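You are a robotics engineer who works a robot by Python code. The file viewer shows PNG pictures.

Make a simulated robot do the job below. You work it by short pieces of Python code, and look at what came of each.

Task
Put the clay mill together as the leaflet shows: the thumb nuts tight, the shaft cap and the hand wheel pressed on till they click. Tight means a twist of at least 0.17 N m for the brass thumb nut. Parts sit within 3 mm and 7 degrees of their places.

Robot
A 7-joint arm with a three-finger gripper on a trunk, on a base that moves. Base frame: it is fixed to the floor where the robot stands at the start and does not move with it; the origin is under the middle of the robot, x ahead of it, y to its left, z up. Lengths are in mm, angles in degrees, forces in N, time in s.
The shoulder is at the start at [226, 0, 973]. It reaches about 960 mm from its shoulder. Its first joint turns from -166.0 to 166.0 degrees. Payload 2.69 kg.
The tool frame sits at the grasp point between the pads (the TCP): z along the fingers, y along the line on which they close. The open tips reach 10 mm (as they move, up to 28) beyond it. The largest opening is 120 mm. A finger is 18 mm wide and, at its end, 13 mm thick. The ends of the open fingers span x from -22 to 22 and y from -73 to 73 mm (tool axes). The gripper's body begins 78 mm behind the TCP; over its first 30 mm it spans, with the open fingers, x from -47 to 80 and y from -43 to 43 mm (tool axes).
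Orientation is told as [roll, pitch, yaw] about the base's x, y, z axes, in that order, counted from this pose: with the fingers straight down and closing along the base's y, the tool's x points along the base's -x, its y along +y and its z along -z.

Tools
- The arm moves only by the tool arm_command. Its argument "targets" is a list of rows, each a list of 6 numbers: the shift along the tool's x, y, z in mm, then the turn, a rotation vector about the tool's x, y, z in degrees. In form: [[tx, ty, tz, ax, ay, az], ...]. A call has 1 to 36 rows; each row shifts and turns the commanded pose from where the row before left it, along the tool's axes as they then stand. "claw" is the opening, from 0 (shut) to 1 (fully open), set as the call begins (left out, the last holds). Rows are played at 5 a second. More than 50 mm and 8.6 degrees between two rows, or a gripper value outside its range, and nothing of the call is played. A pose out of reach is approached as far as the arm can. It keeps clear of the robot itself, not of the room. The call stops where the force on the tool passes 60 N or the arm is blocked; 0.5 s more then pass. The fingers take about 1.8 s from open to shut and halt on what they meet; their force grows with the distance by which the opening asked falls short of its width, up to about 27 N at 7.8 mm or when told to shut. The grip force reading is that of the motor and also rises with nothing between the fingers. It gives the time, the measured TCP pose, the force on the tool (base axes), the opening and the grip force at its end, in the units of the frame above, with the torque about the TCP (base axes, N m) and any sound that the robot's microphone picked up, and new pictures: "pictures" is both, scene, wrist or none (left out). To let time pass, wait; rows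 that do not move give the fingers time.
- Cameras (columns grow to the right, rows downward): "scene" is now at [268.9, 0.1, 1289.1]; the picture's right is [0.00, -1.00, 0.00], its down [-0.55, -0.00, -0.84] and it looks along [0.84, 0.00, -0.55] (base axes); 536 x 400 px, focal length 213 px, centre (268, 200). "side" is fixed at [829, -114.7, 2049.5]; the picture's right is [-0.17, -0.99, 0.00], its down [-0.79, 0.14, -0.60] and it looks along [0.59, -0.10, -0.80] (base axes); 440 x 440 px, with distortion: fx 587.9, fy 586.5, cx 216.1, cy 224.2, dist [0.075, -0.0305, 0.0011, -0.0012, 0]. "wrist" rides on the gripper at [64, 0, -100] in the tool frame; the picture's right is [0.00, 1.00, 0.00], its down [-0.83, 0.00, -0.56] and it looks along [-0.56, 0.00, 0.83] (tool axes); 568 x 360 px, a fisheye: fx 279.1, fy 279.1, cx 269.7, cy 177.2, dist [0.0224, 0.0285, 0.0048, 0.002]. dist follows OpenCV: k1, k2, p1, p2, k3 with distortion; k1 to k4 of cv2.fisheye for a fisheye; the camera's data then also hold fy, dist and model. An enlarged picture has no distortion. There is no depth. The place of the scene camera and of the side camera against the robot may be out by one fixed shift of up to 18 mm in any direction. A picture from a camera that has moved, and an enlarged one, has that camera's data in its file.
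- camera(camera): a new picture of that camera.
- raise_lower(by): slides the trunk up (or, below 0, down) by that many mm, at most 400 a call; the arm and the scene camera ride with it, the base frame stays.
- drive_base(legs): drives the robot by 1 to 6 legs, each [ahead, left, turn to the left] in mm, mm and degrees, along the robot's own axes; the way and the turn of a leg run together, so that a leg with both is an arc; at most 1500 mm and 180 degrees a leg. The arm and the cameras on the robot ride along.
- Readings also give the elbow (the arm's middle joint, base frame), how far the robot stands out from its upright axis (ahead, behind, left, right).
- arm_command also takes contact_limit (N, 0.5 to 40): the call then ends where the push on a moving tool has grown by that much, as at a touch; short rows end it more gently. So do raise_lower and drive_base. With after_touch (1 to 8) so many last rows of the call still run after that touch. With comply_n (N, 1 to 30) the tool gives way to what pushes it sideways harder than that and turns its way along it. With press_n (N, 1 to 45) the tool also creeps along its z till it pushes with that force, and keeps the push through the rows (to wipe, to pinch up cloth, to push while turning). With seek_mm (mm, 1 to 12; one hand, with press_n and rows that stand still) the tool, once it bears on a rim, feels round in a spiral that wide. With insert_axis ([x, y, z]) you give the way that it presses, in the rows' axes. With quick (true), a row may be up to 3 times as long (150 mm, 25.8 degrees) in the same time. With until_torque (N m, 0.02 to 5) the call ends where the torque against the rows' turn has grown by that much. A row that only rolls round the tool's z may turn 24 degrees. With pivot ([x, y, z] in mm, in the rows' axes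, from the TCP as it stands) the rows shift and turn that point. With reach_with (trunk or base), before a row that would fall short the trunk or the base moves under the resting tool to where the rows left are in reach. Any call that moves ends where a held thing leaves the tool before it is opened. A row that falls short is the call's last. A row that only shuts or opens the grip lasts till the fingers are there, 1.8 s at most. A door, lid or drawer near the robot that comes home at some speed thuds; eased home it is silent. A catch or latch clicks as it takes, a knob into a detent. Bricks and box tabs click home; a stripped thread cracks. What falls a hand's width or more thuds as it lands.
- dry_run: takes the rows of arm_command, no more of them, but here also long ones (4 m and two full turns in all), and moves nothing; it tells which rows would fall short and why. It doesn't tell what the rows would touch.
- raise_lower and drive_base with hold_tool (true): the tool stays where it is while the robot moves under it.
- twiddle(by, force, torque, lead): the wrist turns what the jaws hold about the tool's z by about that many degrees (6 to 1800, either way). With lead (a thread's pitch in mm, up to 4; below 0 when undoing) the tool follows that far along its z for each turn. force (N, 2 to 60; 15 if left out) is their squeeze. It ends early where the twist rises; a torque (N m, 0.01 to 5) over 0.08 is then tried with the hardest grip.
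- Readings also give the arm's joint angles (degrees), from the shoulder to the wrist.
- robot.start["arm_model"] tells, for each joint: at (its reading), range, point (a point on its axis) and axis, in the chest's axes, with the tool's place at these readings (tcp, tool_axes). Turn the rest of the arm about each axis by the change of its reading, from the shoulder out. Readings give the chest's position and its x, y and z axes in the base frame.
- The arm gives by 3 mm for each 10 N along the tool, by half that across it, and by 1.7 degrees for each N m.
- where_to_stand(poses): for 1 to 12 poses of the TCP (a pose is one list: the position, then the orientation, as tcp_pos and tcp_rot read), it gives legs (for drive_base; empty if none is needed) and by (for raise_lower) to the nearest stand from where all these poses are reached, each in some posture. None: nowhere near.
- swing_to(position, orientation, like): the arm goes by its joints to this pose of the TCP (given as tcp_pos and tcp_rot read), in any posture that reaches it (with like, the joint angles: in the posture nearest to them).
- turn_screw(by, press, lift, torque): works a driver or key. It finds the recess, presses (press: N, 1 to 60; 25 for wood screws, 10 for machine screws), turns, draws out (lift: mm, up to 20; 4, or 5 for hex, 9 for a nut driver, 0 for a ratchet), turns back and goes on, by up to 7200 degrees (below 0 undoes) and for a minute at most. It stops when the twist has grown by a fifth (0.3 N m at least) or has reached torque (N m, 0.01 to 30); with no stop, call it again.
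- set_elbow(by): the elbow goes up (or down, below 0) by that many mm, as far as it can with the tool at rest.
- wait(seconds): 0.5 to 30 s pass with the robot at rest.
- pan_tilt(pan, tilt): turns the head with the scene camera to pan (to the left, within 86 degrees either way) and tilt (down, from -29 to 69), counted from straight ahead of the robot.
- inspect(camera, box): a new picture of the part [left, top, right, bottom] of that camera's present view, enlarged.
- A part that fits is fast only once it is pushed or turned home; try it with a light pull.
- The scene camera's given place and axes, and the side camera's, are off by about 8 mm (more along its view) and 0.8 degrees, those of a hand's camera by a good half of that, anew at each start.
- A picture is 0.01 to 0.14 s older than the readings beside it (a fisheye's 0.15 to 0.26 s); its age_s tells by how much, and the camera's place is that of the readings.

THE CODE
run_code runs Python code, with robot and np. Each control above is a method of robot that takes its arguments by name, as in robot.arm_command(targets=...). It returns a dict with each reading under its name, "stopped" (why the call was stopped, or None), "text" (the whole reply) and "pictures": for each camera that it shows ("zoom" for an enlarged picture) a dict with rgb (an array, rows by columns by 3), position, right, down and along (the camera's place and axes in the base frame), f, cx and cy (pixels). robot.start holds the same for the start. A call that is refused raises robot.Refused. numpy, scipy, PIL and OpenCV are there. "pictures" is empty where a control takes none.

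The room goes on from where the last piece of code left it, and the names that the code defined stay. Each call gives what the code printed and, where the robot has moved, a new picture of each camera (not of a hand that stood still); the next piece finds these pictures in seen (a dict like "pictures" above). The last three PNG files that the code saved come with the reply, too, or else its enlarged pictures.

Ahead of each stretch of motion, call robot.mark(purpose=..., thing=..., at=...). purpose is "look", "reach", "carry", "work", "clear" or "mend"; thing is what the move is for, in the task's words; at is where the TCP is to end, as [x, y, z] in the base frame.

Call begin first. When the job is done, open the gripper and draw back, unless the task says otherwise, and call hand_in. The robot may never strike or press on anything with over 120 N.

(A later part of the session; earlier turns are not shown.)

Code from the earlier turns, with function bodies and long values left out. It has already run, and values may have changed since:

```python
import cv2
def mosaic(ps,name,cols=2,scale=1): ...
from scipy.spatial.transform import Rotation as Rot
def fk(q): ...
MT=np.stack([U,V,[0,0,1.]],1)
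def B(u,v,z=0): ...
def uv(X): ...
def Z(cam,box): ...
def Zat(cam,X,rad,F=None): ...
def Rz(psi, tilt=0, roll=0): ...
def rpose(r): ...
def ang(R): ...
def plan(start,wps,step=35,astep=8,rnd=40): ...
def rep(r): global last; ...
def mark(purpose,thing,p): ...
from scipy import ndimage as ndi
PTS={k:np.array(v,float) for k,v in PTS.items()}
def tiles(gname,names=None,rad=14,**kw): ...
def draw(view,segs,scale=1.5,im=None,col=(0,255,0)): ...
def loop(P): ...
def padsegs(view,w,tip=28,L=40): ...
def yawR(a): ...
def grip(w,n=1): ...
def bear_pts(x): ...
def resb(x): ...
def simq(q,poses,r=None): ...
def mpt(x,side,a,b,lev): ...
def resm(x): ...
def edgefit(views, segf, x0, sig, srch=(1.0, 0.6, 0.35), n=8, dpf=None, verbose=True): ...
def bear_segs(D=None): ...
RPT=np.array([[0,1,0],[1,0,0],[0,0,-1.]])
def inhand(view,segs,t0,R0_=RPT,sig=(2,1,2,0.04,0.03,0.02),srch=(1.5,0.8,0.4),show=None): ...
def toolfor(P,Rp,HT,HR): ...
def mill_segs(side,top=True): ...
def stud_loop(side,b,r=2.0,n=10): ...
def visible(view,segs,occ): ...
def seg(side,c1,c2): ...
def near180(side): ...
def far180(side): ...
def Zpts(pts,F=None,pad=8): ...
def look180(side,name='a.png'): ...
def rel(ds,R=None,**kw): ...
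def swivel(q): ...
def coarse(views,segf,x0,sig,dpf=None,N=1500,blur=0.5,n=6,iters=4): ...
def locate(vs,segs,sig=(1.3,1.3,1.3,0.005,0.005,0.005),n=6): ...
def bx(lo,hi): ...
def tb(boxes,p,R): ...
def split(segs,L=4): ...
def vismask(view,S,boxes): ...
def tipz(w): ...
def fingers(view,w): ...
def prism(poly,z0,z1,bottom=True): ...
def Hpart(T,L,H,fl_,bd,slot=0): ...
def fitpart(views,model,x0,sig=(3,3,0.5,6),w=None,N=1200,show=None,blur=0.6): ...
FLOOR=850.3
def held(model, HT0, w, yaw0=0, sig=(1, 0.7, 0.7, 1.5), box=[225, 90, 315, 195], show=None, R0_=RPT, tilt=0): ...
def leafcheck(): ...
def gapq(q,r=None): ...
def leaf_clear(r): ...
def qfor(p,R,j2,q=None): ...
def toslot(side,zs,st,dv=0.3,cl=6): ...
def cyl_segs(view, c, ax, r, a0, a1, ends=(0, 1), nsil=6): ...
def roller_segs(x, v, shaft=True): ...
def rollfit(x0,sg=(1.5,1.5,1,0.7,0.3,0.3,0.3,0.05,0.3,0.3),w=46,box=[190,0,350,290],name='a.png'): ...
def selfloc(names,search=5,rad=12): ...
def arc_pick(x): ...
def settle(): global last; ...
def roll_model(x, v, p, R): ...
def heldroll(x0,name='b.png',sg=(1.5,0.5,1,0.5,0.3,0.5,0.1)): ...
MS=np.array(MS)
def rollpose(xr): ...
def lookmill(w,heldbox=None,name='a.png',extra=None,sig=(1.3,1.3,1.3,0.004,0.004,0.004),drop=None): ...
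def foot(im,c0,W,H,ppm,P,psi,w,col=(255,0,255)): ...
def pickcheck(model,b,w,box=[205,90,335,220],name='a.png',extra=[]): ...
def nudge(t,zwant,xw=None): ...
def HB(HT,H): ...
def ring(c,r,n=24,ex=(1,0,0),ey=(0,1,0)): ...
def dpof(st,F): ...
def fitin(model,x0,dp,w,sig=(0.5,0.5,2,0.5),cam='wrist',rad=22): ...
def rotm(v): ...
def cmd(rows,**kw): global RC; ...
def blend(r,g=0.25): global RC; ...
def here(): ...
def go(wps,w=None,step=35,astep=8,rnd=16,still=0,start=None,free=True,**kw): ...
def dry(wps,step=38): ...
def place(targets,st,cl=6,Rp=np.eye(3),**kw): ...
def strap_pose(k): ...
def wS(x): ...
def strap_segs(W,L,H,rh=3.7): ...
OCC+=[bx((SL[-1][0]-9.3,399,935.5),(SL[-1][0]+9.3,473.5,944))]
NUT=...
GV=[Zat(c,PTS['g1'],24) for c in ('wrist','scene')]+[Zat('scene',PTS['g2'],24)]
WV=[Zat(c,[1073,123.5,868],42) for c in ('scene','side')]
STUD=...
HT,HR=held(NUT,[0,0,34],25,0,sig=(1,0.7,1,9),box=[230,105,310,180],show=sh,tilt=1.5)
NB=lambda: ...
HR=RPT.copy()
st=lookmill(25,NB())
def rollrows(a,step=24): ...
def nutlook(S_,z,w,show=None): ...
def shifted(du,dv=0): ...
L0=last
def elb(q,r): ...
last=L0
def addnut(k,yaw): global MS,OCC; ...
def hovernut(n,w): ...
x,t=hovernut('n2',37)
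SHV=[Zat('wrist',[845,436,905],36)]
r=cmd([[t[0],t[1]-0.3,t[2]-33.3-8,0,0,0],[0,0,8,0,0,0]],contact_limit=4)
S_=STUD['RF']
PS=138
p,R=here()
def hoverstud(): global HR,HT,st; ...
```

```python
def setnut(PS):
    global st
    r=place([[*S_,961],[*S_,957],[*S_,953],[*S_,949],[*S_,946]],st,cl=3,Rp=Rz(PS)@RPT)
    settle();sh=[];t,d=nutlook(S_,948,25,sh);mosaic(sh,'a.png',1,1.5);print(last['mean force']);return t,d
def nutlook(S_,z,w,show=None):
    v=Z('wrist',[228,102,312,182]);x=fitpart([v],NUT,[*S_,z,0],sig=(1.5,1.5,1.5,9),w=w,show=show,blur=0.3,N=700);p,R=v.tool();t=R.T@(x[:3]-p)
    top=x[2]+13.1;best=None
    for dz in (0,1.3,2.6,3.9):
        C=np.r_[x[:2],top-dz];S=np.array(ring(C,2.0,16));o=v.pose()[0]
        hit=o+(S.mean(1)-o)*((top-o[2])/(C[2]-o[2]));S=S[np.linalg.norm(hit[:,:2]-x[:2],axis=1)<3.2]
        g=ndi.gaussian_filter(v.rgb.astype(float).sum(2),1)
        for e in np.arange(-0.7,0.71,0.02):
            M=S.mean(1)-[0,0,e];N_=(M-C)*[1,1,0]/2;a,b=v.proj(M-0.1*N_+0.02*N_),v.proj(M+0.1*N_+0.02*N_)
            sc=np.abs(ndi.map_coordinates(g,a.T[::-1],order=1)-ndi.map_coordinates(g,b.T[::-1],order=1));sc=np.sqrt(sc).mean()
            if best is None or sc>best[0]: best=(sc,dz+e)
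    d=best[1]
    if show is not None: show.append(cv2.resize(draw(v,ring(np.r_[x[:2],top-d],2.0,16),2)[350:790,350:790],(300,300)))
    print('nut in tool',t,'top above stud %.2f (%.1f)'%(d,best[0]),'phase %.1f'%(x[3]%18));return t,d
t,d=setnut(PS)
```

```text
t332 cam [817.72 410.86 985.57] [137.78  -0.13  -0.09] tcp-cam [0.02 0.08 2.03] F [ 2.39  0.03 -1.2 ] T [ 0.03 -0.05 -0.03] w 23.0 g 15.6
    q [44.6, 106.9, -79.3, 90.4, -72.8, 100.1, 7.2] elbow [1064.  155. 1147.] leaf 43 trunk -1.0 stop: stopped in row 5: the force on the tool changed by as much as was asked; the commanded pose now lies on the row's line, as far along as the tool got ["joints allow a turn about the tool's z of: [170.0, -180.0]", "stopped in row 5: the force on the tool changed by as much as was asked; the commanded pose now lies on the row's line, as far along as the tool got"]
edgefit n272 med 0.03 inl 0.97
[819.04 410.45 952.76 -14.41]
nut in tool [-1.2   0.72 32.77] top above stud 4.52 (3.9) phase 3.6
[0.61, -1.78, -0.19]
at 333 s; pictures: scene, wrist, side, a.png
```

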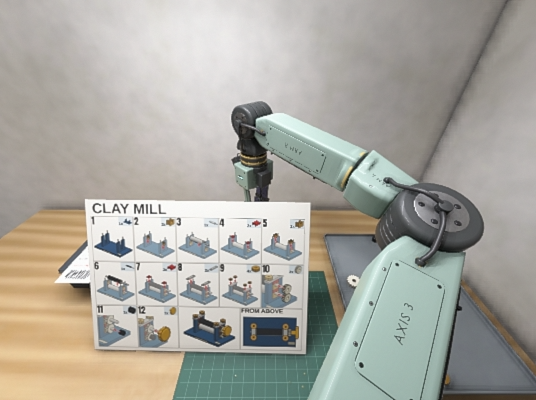

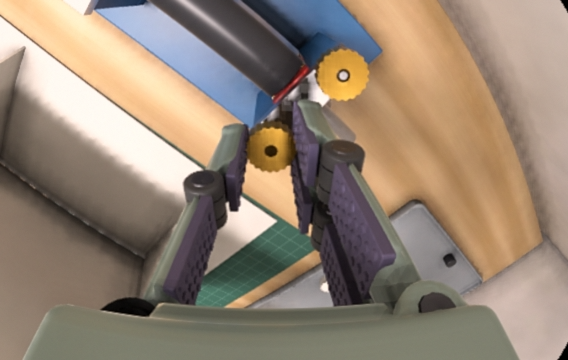

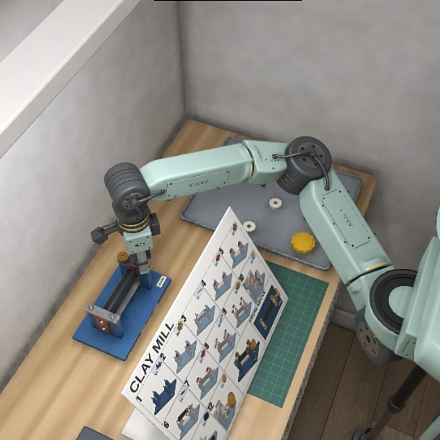

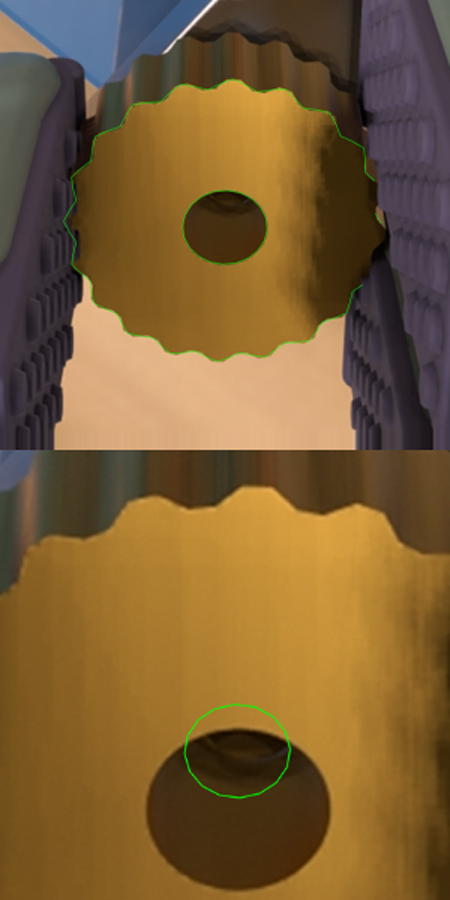

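```python
st=lookmill(25,NB());print(st[0]+st[1]@t)
R=here()[1];dd=R.T@np.array([0.45,0.2,0])
r=cmd([[dd[0],dd[1],1.5,0,0,0]]+[[0,0,1.3,0,0,0]]*4,contact_limit=3.5);rep(r)
settle();sh=[];t,d=nutlook(S_,948,25,sh);mosaic(sh,'a.png',2,1.5);print(last['mean force'])
```

```text
edgefit n376 med 0.04 inl 0.98
dp [ 0.15  0.12 -0.64] [ 0.17  0.05 -0.17]
[818.92 410.82 951.94]
t334 cam [819.12 411.51 983.57] [137.72  -0.06  -0.03] tcp-cam [-1.86 -0.4   1.63] F [ 0.61  0.89 -0.1 ] T [-0.01 -0.01  0.  ] w 23.0 g 15.2
    q [44.8, 106.8, -79.4, 90.6, -72.8, 100.0, 7.2] elbow [1063.  154. 1147.] leaf 42 trunk -1.0 stop: stopped in row 4: the force on the tool changed by as much as was asked; the commanded pose now lies on the row's line, as far along as the tool got ["joints allow a turn about the tool's z of: [170.0, -180.0]", "stopped in row 4: the force on the tool changed by as much as was asked; the commanded pose now lies on the row's line, as far along as the tool got"]
edgefit n273 med 0.04 inl 0.97
[820.62 410.93 950.91   3.5 ]
nut in tool [-1.34  0.68 32.95] top above stud 4.60 (3.9) phase 3.5
[1.36, 1.72, -1.14]
at 335 s; pictures: scene, wrist, side, a.png
```

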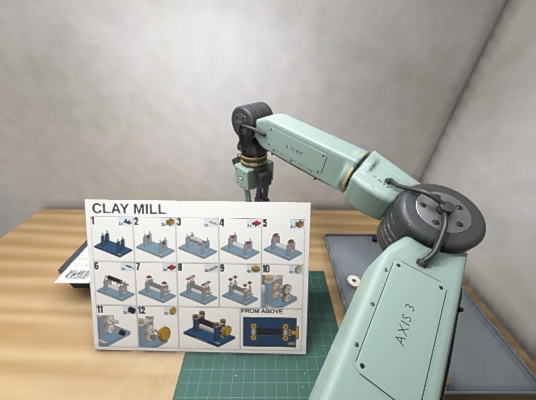

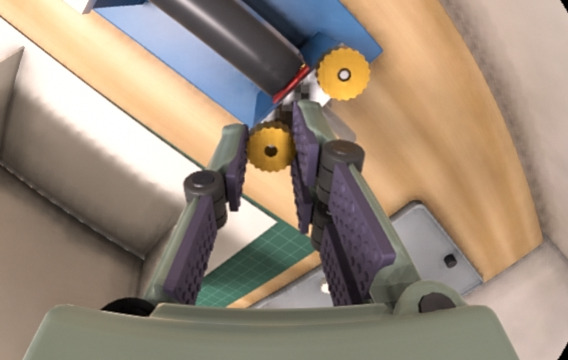

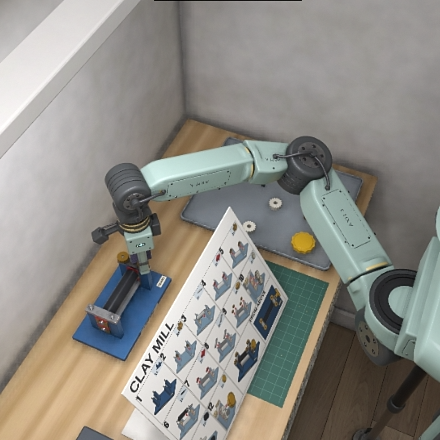

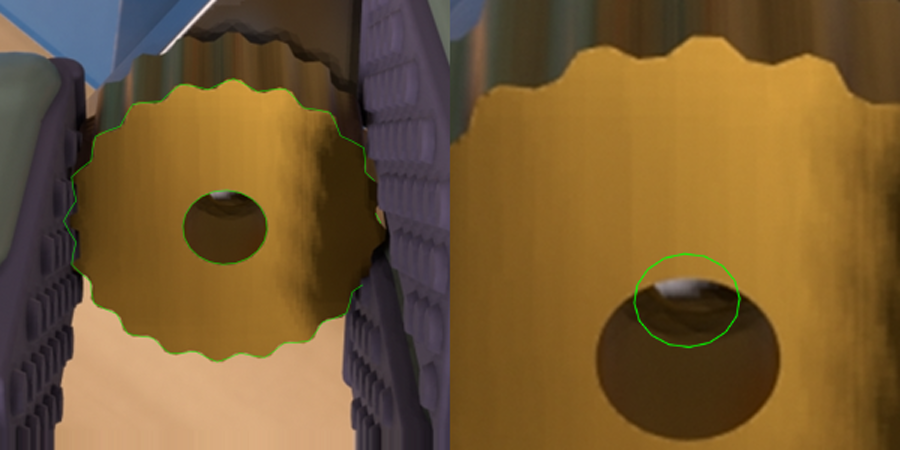

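```python
mark('work','thumb nut',[*S_,978])
r=cmd([[0]*6]+rollrows(160,16),press_n=3,comply_n=2);rep(r)
settle();sh=[];t,d=nutlook(S_,948,25,sh);mosaic(sh,'a.png',2,1.5);print(last['mean force'])
```

```text
t337 cam [819.96 410.44 979.91] [297.78   0.03  -0.1 ] tcp-cam [0.22 0.8  1.99] F [2.61 0.05 3.2 ] T [-0.05  0.   -0.01] w 23.0 g 15.6
    q [45.4, 124.0, -96.8, 90.8, -55.9, 84.1, 159.7] elbow [1035.  123. 1235.] leaf 83 trunk -1.0 stop: None ["joints allow a turn about the tool's z of: [10.0, -340.0]"]
edgefit n265 med 0.03 inl 0.96
[818.69 411.58 948.53   5.03]
nut in tool [-1.14  0.71 32.64] top above stud 3.56 (12.1) phase 5.0
[1.83, -2.02, 1.99]
at 338 s; pictures: scene, wrist, side, a.png
```

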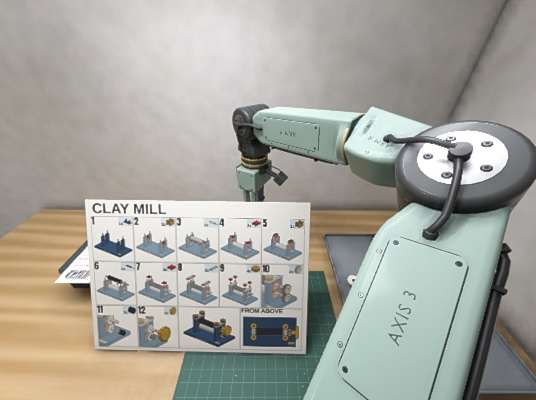

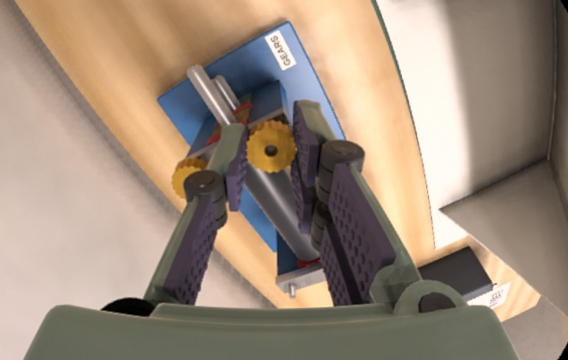

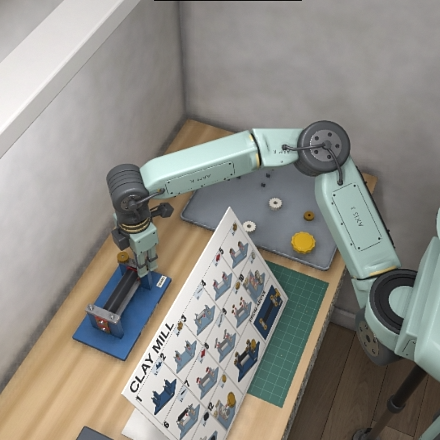

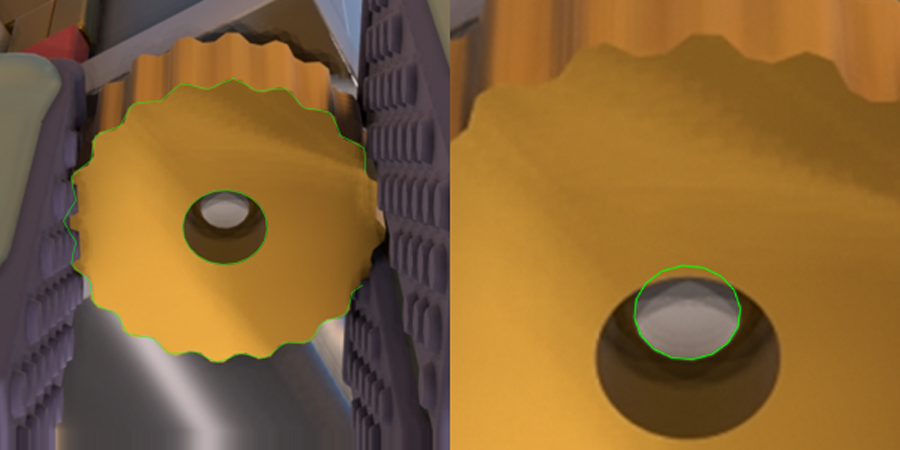

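```python
def brief(r):
    global last
    last=r;print('  t%.0f psi %.0f j2 %.1f j7 %.0f leaf %.0f'%(r['time_s'],ang(rpose(r)[1])[0]%360,r['joint angles'][1],r['joint angles'][6],leaf_clear(r)),'F',(MT.T@np.array(r['contact_force'])).round(1),'Tz',r['wrist_torque'][2],'w',r['width'],r['stopped'],[l for l in r['text'].split('\n') if 'sound' in l or 'heard' in l])
def rundown(t,d,A=160,nmax=9,mingap=10):
    # starts gripping at the end of a stroke; ends open, before the last stroke
    for k in range(nmax):
        corr=np.array([0,0,t[2]-33.3]) if abs(t[2]-33.3)>0.9 else None
        rows=[[0]*6]+(rollrows(-A) if corr is None else rollrows(-A+8)+[[*corr,0,0,-8]])
        r=cmd(rows,claw=31.5/120,comply_n=4);brief(r)
        if r['stopped'] or leaf_clear(r)<mingap: return t,d,False
        settle();sh=[];t,d=nutlook(S_,944+d,31,sh);mosaic(sh,'a.png',2,1.5)
        rem=(d+0.07)*360
        if rem<A-12 or np.hypot(t[0],t[1]-0.4)>2.2: return t,d,rem<A-12
        a=min(A,rem-25)
        r=cmd([[0]*6]+rollrows(a),claw=18/120,comply_n=2);brief(r);d-=a/360;t=t+[0,0,a/360]
        if r['stopped'] or a<A: return t,d,False
    return t,d,False
t,d,ok=rundown(t,d,160,3)
```

```text
t340 psi 138 j2 107.3 j7 7 leaf 42 F [-0.2 -0.8 -0.6] Tz 0.02 w 31.8 None []
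edgefit n300 med 0.03 inl 0.97
[820.75 411.44 948.33   4.96]
nut in tool [-1.29  0.86 30.76] top above stud 3.54 (14.6) phase 5.0
  t344 psi 298 j2 125.0 j7 159 leaf 84 F [ 2.4 -0.2 -1.4] Tz 0.02 w 23.7 None []
  t346 psi 138 j2 107.9 j7 7 leaf 45 F [-0.4  0.4 -0.2] Tz 0.0 w 31.7 None []
edgefit n300 med 0.03 inl 0.98
[820.15 412.25 947.66   8.26]
nut in tool [-1.31  0.14 33.73] top above stud 3.20 (13.6) phase 8.3
  t349 psi 299 j2 125.0 j7 160 leaf 85 F [4.8 0.1 0.5] Tz 0.05 w 23.8 None []
  t352 psi 138 j2 107.8 j7 7 leaf 44 F [0.1 0.3 0.5] Tz -0.01 w 31.7 None []
edgefit n299 med 0.03 inl 0.98
[820.   410.88 948.06  -8.15]
nut in tool [-1.14  0.32 34.17] top above stud 2.64 (14.5) phase 9.9
  t355 psi 299 j2 125.0 j7 160 leaf 85 F [ 3.1  0.8 -0.2] Tz 0.0 w 23.5 None []
at 355 s; pictures: scene, wrist, side, a.png
```

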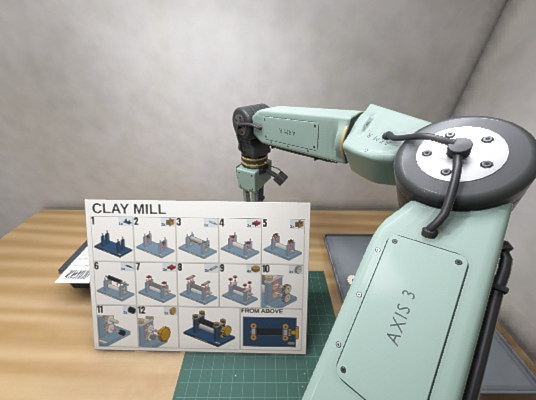

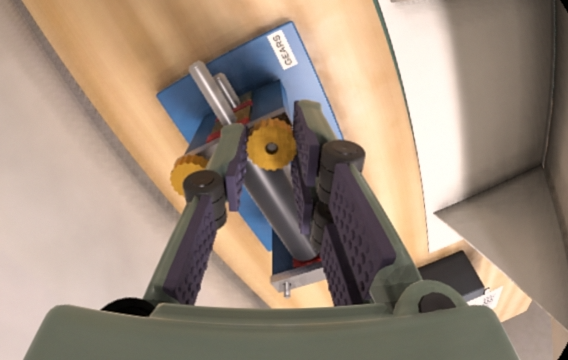

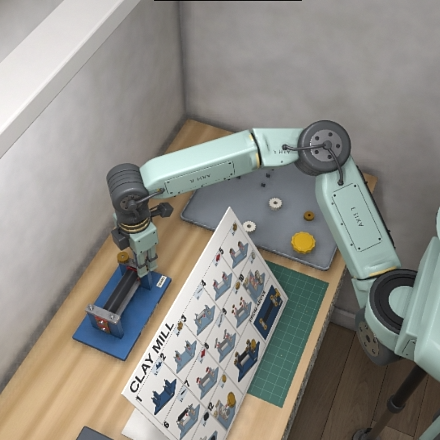

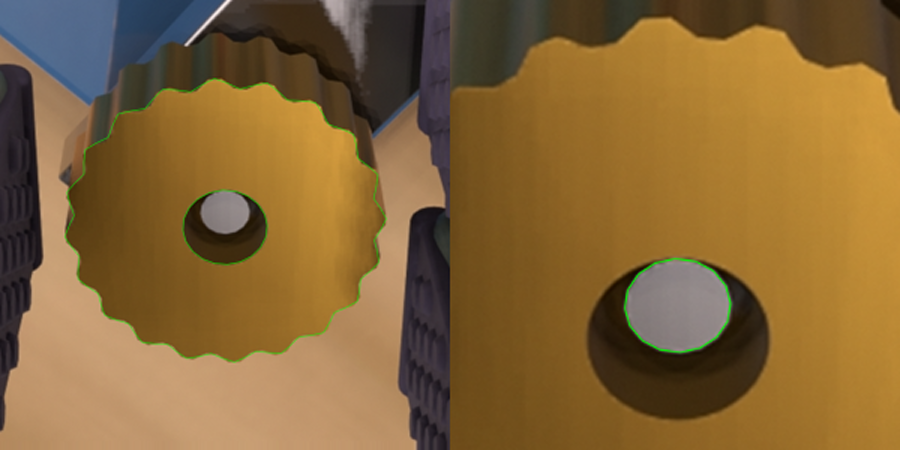

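```python
def rundown(t,d,A=160,nmax=9,mingap=10,lat=True):
    for k in range(nmax):
        corr=np.array([t[0],t[1]-0.4,t[2]-33.3])*[0.8*lat,0.8*lat,1];lat=True
        big=np.hypot(*corr[:2])>0.55 or abs(corr[2])>1
        rows=[[0]*6]+(rollrows(-A+8)+[[*corr,0,0,-8]] if big else rollrows(-A))
        r=cmd(rows,claw=31.5/120,comply_n=4);brief(r)
        if r['stopped'] or leaf_clear(r)<mingap: return t,d,False
        settle();sh=[];t,d=nutlook(S_,944+d,31,sh);mosaic(sh,'a.png',2,1.5)
        rem=(d+0.07)*360
        if rem<A+25 or np.hypot(t[0],t[1]-0.4)>2.2: return t,d,rem<A+25
        r=cmd([[0]*6]+rollrows(A),claw=18/120,comply_n=2);brief(r);d-=A/360;t=t+[0,0,A/360]
        if r['stopped']: return t,d,False
    return t,d,False
t,d,ok=rundown(t,d,160,7);print(ok,(d+0.07)*360)
```

```text
t358 psi 138 j2 107.7 j7 7 leaf 43 F [ 1.  -0.9 -0.2] Tz 0.0 w 31.4 None []
edgefit n300 med 0.03 inl 0.98
[820.   411.65 947.2   13.8 ]
nut in tool [-0.33  0.48 32.68] top above stud 2.22 (15.0) phase 13.8
  t361 psi 298 j2 124.9 j7 159 leaf 84 F [ 3.4 -0.3 -0.2] Tz 0.03 w 23.0 None []
  t364 psi 138 j2 107.9 j7 6 leaf 44 F [ 0.4 -0.3 -0.9] Tz 0.0 w 31.3 None []
edgefit n300 med 0.03 inl 0.98
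[820.68 411.25 946.42  -2.15]
nut in tool [-0.62  0.15 33.78] top above stud 1.78 (15.3) phase 15.8
  t367 psi 298 j2 125.0 j7 159 leaf 85 F [ 1.9  0.2 -0.2] Tz 0.03 w 23.7 None []
  t370 psi 138 j2 107.8 j7 6 leaf 44 F [-0.4  0.   0.5] Tz 0.01 w 31.5 None []
edgefit n300 med 0.03 inl 0.98
[819.17 411.55 945.35  -0.56]
nut in tool [-0.43  0.27 34.45] top above stud 1.32 (14.2) phase 17.4
  t373 psi 298 j2 125.0 j7 159 leaf 85 F [ 3.2 -0.7  0.3] Tz 0.02 w 23.0 None []
  t375 psi 138 j2 107.7 j7 7 leaf 43 F [ 0.6 -0.2  0.2] Tz -0.01 w 31.6 None []
edgefit n300 med 0.03 inl 0.97
[819.57 410.23 944.93   1.4 ]
nut in tool [-0.65  0.21 33.38] top above stud 0.88 (14.2) phase 1.4
  t378 psi 298 j2 125.0 j7 159 leaf 84 F [ 2.6 -0.6 -0.5] Tz 0.03 w 23.9 None []
  t381 psi 138 j2 107.6 j7 6 leaf 43 F [-0.6 -0.2  0.2] Tz -0.02 w 32.2 None []
edgefit n300 med 0.03 inl 0.98
[820.58 411.57 946.25   2.85]
nut in tool [-0.35  0.39 32.96] top above stud 0.44 (13.9) phase 2.9
True 183.6000000000004
at 381 s; pictures: scene, wrist, side, a.png
```

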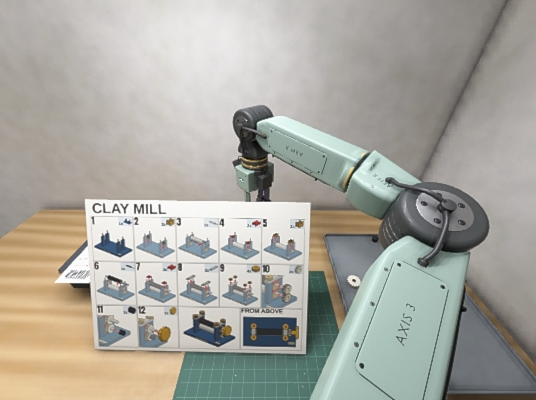

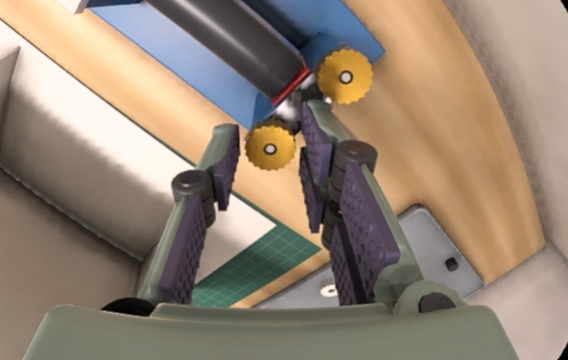

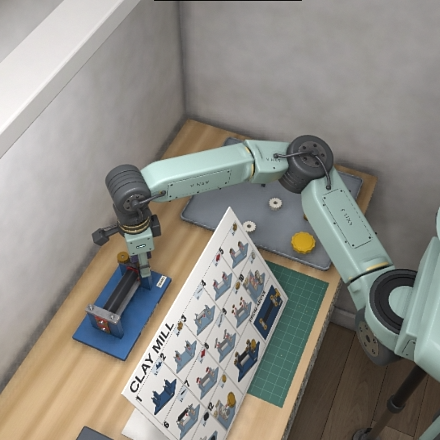

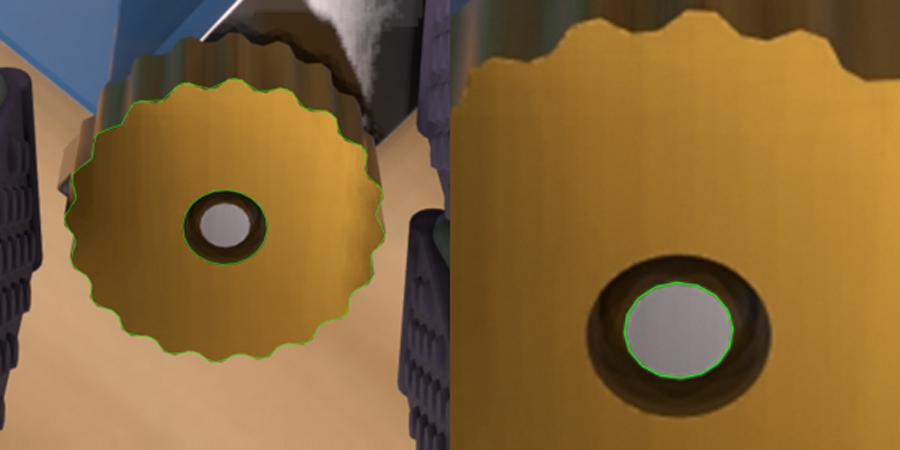

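```python
try:
    r=cmd([[0]*6]+rollrows(150),claw=18/120,comply_n=2,until_torque=0.15);CT=True
except robot.Refused as e:
    print(e);CT=False;r=cmd([[0]*6]+rollrows(150),claw=18/120,comply_n=2)
brief(r)
r=cmd([[0]*6]+rollrows(-70),claw=31.5/120,comply_n=4);brief(r)
settle();sh=[];t,d=nutlook(S_,944+d,31,sh);mosaic(sh,'a.png',2,1.5);print((d+0.07)*360)
```

```text
t384 psi 288 j2 124.4 j7 150 leaf 82 F [ 2.2 -0.3 -0.8] Tz 0.03 w 23.2 None []
  t385 psi 218 j2 116.0 j7 84 leaf 63 F [ 0.3  0.4 -0.3] Tz 0.02 w 31.1 None []
edgefit n300 med 0.02 inl 1.00
[821.01 409.33 945.5   -3.38]
nut in tool [-0.22  1.11 34.1 ] top above stud 0.00 (18.9) phase 14.6
25.20000000000024
at 386 s; pictures: scene, wrist, side, a.png
```

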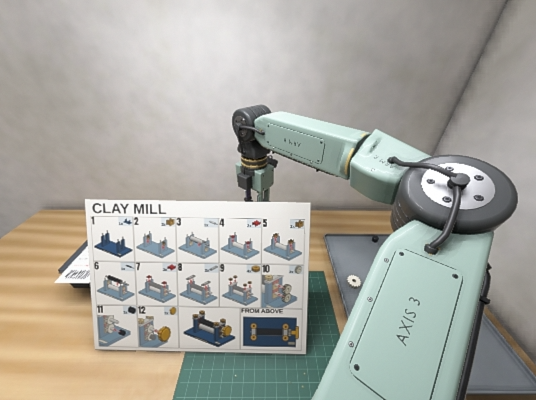

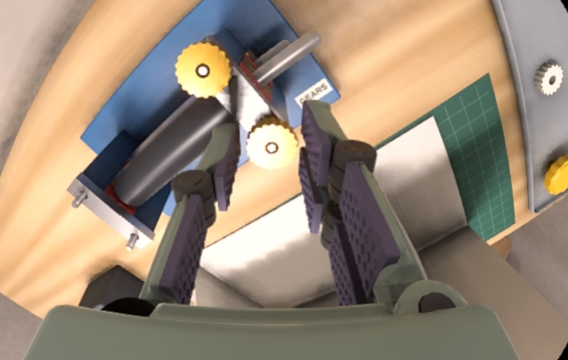

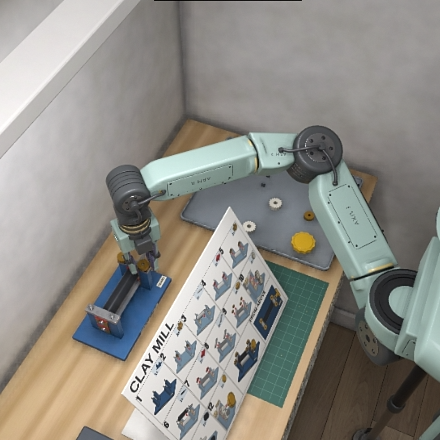

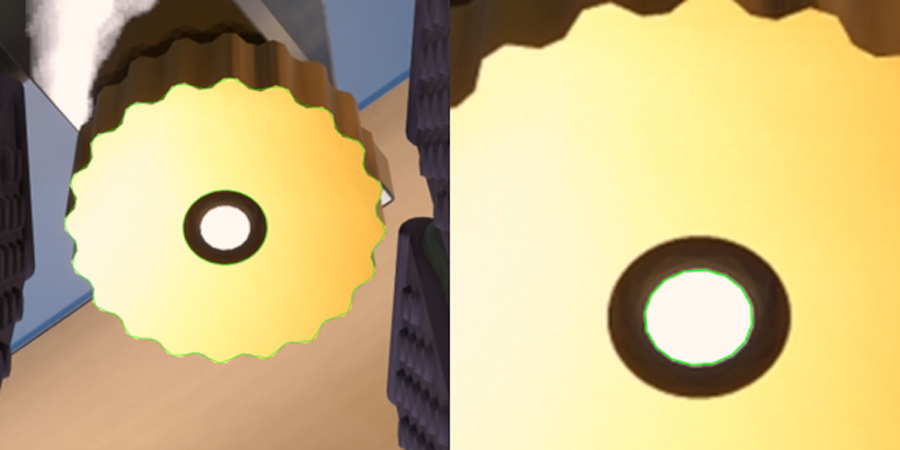

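```python
def finish(rem):
    a=max(rem-10,0)
    r=cmd([[0]*6]+(rollrows(a,16) if a>3 else [])+rollrows(45,2.5),claw=0,comply_n=10,until_torque=0.25);brief(r);print(r['text'].split('\n')[-1])
    settle();sh=[];t,d=nutlook(S_,944,25,sh);mosaic(sh,'a.png',2,1.5);print(last['wrist_torque'],last['mean force']);return t,d
t,d=finish(28)
```

```text
t392 psi 266 j2 122.0 j7 129 leaf 77 F [ 1.2 -0.   0.5] Tz -0.09 w 23.2 stopped in row 16: the torque grew by the amount asked; the commanded pose is now the measured one []
stopped in row 16: the torque grew by the amount asked; the commanded pose is now the measured one
edgefit n270 med 0.03 inl 0.96
[818.7  410.38 944.06   6.48]
nut in tool [-0.26  0.32 34.04] top above stud -0.08 (19.0) phase 6.5
[0.09, -0.02, -0.07] [0.04, -0.17, 0.28]
at 392 s; pictures: scene, wrist, side, a.png
```

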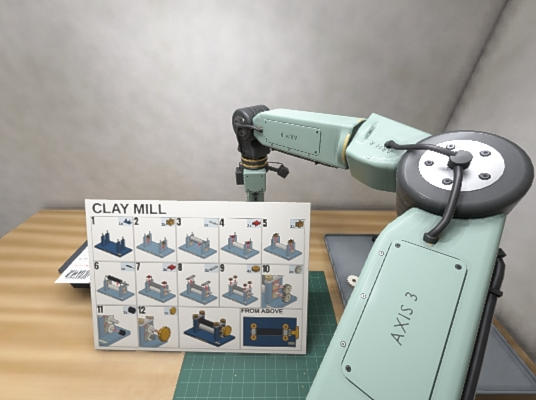

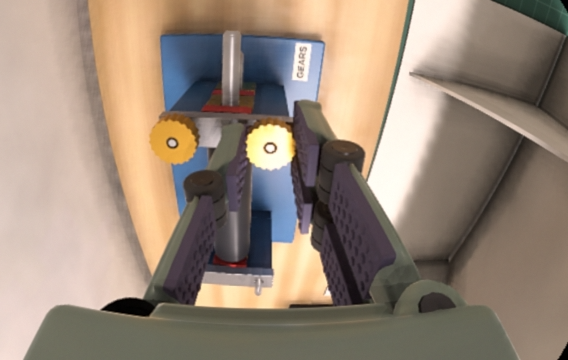

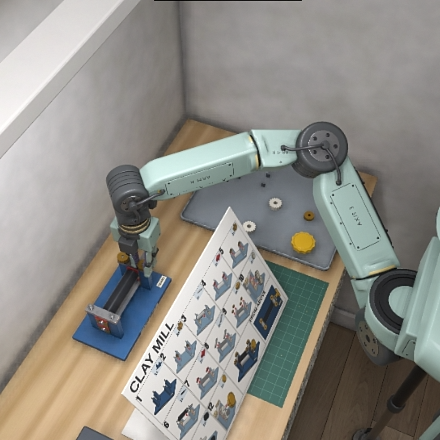

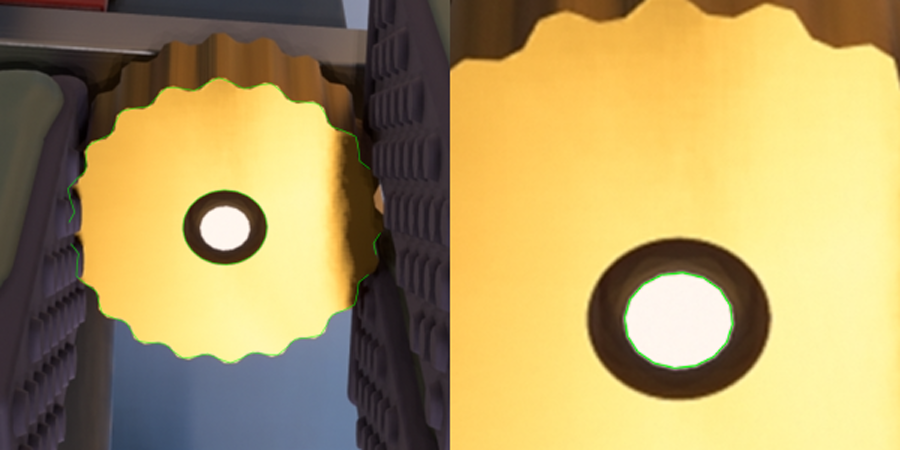

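```python
addnut('RF',6.5)
SHV.append(Zat('wrist',[845,436,905],40))
mark('clear','thumb nut',[*S_,1004])
RC=None;blend(last)
grip(32)
p,R=here()
mark('reach','thumb nut',[*PTS['n3'][:2],884])
wps=[([p[0],p[1],1002],R),([980,415,1000],Rz(250)),([1110,280,950],Rz(225)),([*PTS['n3'][:2],922],Rz(205)),([*PTS['n3'][:2],903],Rz(205))]
if dry(wps):
    go(wps,w=37,rnd=20);settle();x,t=hovernut('n3',37)
    v=Zat('wrist',[1167.8,62,855],32);N4V=[v,Zat('scene',[1167.8,62,855],32),Zat('side',[1167.8,62,855],32)]
    mosaic([u.rgb for u in N4V],'b.png',3)
```

```text
t393 cam [819.87 410.8  979.57] [265.66  -0.08  -0.13] tcp-cam [-1.56  1.61  2.73] F [-0.5  -0.33  0.2 ] T [ 0.01 -0.01  0.02] w 31.5 g 0.0
    q [45.6, 122.1, -94.7, 90.8, -57.9, 85.8, 128.7] elbow [1041.  125. 1224.] leaf 78 trunk -1.0 stop: None ['mean force: [-0.01, 0.17, -0.02]', "joints allow a turn about the tool's z of: [40.0, -310.0]"]
every row is in reach
t398 cam [1167.56  137.5   902.58] [204.61  -0.14   0.08] tcp-cam [-1.9   0.28  1.32] F [-0.   -0.72 -0.1 ] T [-0.01  0.   -0.01] w 36.7 g 0.1
    q [113.3, 99.2, -78.8, 120.3, -76.4, 94.9, 33.5] elbow [1183. -221. 1099.] leaf 218 trunk -1.0 stop: None ["joints allow a turn about the tool's z of: [110.0, -200.0]"]
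    aim error [ 1.   -1.5  -0.31] cmd [204.92  -0.01   0.02]
edgefit n300 med 0.03 inl 0.99
[1166.26  138.96  850.37   -3.26]
in tool [ 0.98 -1.71 52.19]
at 398 s; pictures: scene, wrist, side, a.png, b.png
```

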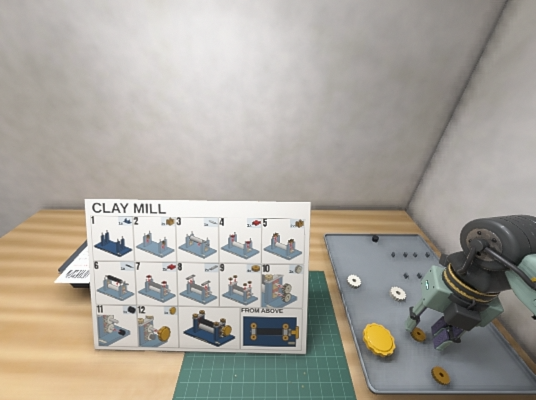

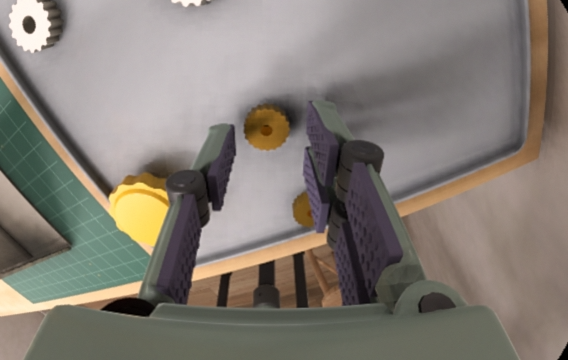

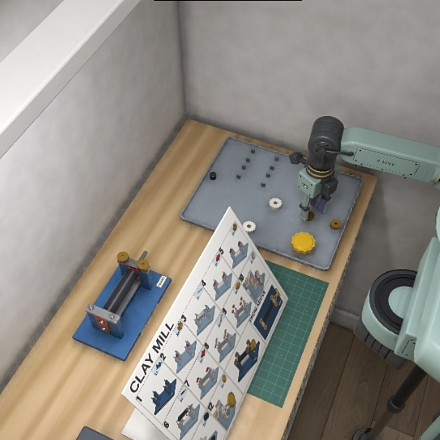

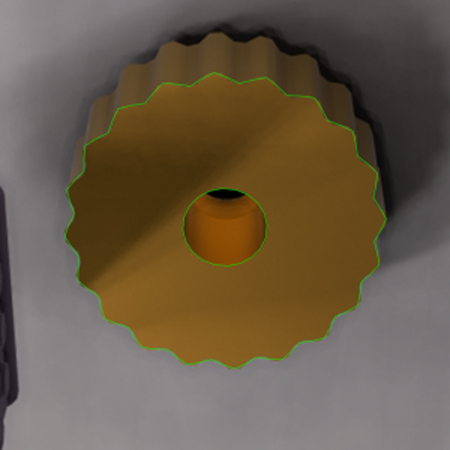

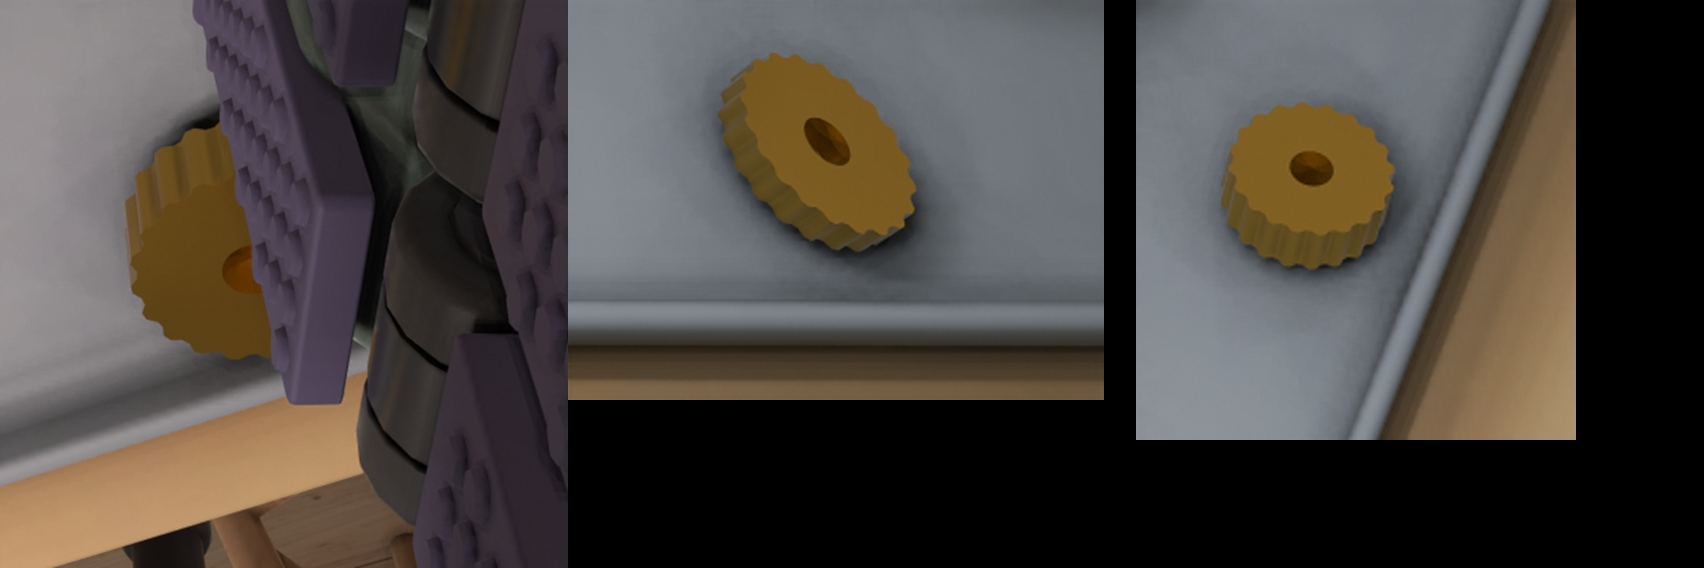

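```python
r=cmd([[t[0]-0.2,t[1]-0.3,t[2]-33.5-8,0,0,0],[0,0,8,0,0,0]],contact_limit=4);rep(r)
grip(18)
def simpinv(q,ps):
    q=np.array(q,float);C=np.array(last['chest position']);A=np.array(last['chest axes']).T;out=[]
    def err(q,pc,Rc): t,Rq,_=fk(q);return np.r_[(pc-t)/200,Rot.from_matrix(Rc@Rq.T).as_rotvec()]
    for p,R in ps:
        pc=A.T@(B(*p)-C);Rc=A.T@MT@R
        for it in range(8):
            e=err(q,pc,Rc);J=np.array([(e-err(q+0.01*np.eye(7)[i],pc,Rc))/0.01 for i in range(7)]).T
            q=q+np.linalg.pinv(J)@e*(0.4 if it<4 else 1)
        out.append(q.copy())
    return np.array(out)
Q=simpinv([45.4,107.7,-80,90.6,-72,99.5,7],[(np.r_[STUD['RF'],980],Rz(a)) for a in np.linspace(138,298,17)]);print(Q[[0,-1]].round(1))
p,R=here();S_=STUD['LB']
wps=[([p[0],p[1],925],R),([1110,290,965],Rz(200)),([980,425,1006],Rz(185)),([*S_,1006],Rz(150))]
Q=simpinv(last['joint angles'],plan(here(),wps,30,8,25))
for q in Q[::3].tolist()+[Q[-1]]: print(np.round(q),round(gapq(q)))
```

```text
t400 cam [1166.98  141.44  885.14] [204.53  -0.07   0.16] tcp-cam [-2.29 -0.94  1.56] F [-0.47  0.17 -0.2 ] T [-0.02  0.01 -0.01] w 36.7 g 0.0
    q [112.9, 98.0, -81.0, 120.9, -78.4, 93.5, 34.1] elbow [1186. -222. 1094.] leaf 213 trunk -1.0 stop: None ["joints allow a turn about the tool's z of: [140.0, -200.0]"]
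t401 cam [1166.13  141.29  884.1 ] [204.69  -0.1    0.2 ] tcp-cam [-0.16  1.62  1.5 ] F [ 0.28 -0.06  0.1 ] T [-0.01 -0.03  0.  ] w 23.9 g 15.6
    q [112.9, 98.0, -81.1, 120.8, -78.5, 93.5, 34.0] elbow [1186. -222. 1094.] leaf 213 trunk -1.0 stop: None ['mean force: [0.09, 0.04, 0.26]', "joints allow a turn about the tool's z of: [140.0, -200.0]"]
[[ 45.4 107.3 -80.2  91.1 -72.3  99.    6.8]
 [ 45.9 124.6 -97.2  91.1 -55.3  83.4 159.2]]
[113.  98. -81. 121. -79.  93.  34.] 215
[105. 102. -77. 115. -73.  96.  36.] 197
[ 92. 105. -78. 106. -72.  97.  38.] 164
[ 79. 107. -79.  98. -71.  98.  38.] 143
[ 66. 109. -80.  89. -71. 100.  35.] 126
[ 55. 110. -81.  82. -71. 101.  32.] 100
[ 45. 110. -82.  82. -71. 100.  30.] 69
[ 34. 110. -83.  78. -71. 101.  27.] 33
[ 22. 110. -85.  70. -73. 101.  21.] 0
[ 22. 110. -85.  70. -73. 101.  21.] 0
at 401 s; pictures: scene, wrist, side
```

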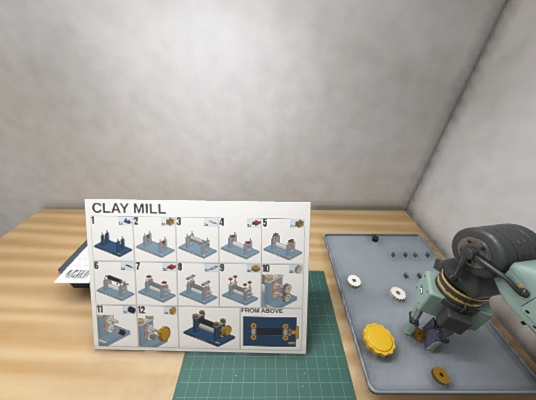

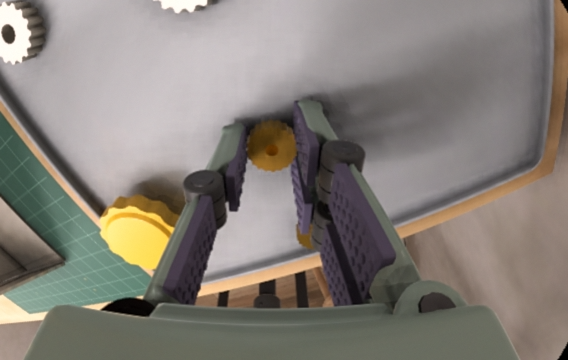

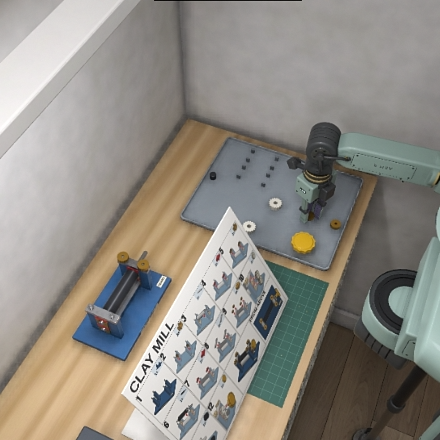

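```python
PS=136
mark('carry','thumb nut',[*S_,982])
p,R=here()
wps=[([p[0],p[1],922],R),([1110,290,962],Rz(180)),([990,425,1004],Rz(150)),([900,445,1007],Rz(PS))]
if dry(wps):
    go(wps,rnd=25)
    r=robot.set_elbow(by=85);rep(r)
    ps=plan(here(),[([*S_,1007],Rz(PS))],30,8,0)+[(np.r_[S_,980],Rz(a)) for a in (PS,180,220,260,300)]
    for q in simpinv(last['joint angles'],ps): print(np.round(q),round(gapq(q)))
```

```text
every row is in reach
t404 cam [ 898.24  443.7  1004.25] [135.67   0.22  -0.29] tcp-cam [ 0.35  0.78 -0.25] F [-0.31 -0.44  0.4 ] T [ 0.01  0.03 -0.02] w 23.9 g 15.4
    q [48.1, 108.0, -79.9, 80.7, -73.9, 102.3, -7.9] elbow [1075.  141. 1152.] leaf 77 trunk -1.0 stop: None ["joints allow a turn about the tool's z of: [180.0, -160.0]"]
    aim error [-1.13 -1.11 -3.42] cmd [135.95   0.06  -0.07]
t405 cam [ 898.42  443.7  1004.13] [135.76   0.05  -0.22] tcp-cam [-0.44 -0.83  0.97] F [ 0.17 -0.61 -1.  ] T [ 0.03 -0.01  0.  ] w 23.9 g 15.7
    q [48.4, 123.4, -98.4, 80.7, -55.9, 88.1, -14.5] elbow [1047.  114. 1230.] leaf 105 trunk -1.0 stop: None []
[ 49. 123. -98.  81. -56.  88. -15.] 105
[ 46. 124. -99.  81. -56.  88. -12.] 101
[ 43. 124. -99.  80. -55.  88. -10.] 98
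[ 40. 124. -99.  80. -55.  88.  -7.] 92
[  36.  124. -100.   78.  -55.   88.   -5.] 88
[  33.  123. -101.   77.  -55.   88.   -3.] 84
[  29.  123. -101.   75.  -55.   89.   -1.] 72
[  25.  123. -102.   73.  -55.   89.    0.] 63
[  21.  122. -103.   70.  -56.   90.    2.] 57
[  22.  120. -104.   73.  -57.   87.    3.] 47
[  20.  124. -110.   73.  -51.   84.   44.] 64
[  18.  128. -116.   73.  -46.   81.   82.] 81
[  16.  131. -123.   73.  -40.   78.  119.] 98
[  13.  134. -131.   73.  -34.   76.  156.] 113
at 405 s; pictures: scene, wrist, side
```

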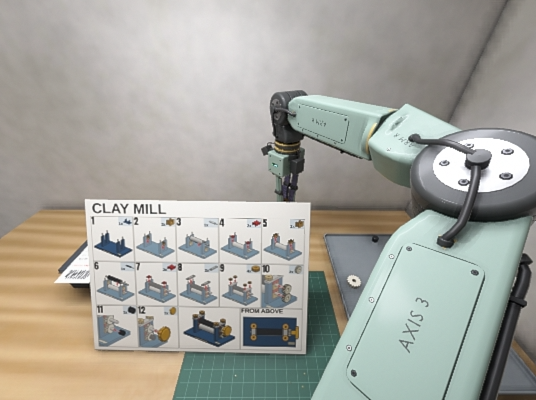

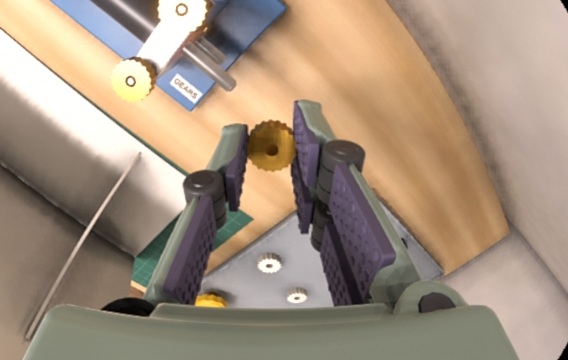

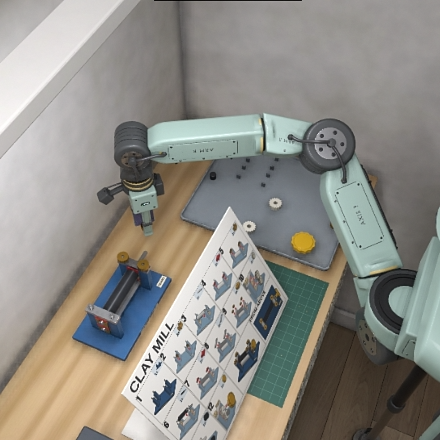

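```python
r=go([([795,453,1007],Rz(PS))],comply_n=25,free=False)
if r['joint angles'][1]>120:
    r=go([([*S_,1007],Rz(PS))],comply_n=25)
    settle();hoverstud()
```

```text
t406 cam [ 795.    453.34 1007.27] [135.81   0.07  -0.29] tcp-cam [ 0.49 -0.15  1.03] F [ 0.83  0.19 -0.6 ] T [ 0.01  0.04 -0.01] w 23.9 g 15.8
    q [35.8, 123.2, -99.6, 77.5, -55.9, 89.1, -5.2] elbow [ 994.  156. 1229.] leaf 87 trunk -1.0 stop: None ["joints allow a turn about the tool's z of: [170.0, -170.0]"]
    aim error [0.69 0.06 0.24] cmd [136.   0.   0.]
t408 cam [ 686.85  460.34 1006.  ] [135.73  -0.12  -0.26] tcp-cam [-2.24  0.59  1.2 ] F [-0.36  0.36 -0.6 ] T [0.01 0.02 0.03] w 23.9 g 15.7
    q [20.7, 121.3, -101.9, 69.6, -56.9, 91.0, 2.2] elbow [ 926.  192. 1219.] leaf 53 trunk -1.0 stop: None ["joints allow a turn about the tool's z of: [170.0, -180.0]"]
    aim error [-0.97 -0.47 -0.95] cmd [135.97  -0.02  -0.05]
edgefit n268 med 0.03 inl 0.99
held [-1.53  1.12 33.83] [-3.24  0.1  -0.29]
edgefit n41 med 0.05 inl 0.95
dp [ 0.97 -0.47 -0.58] [ 0.13  0.06 -0.19]
nut bottom [689.93 459.59 971.51] axis [-0.  0.  1.]
at 408 s; pictures: scene, wrist, side, a.png
```

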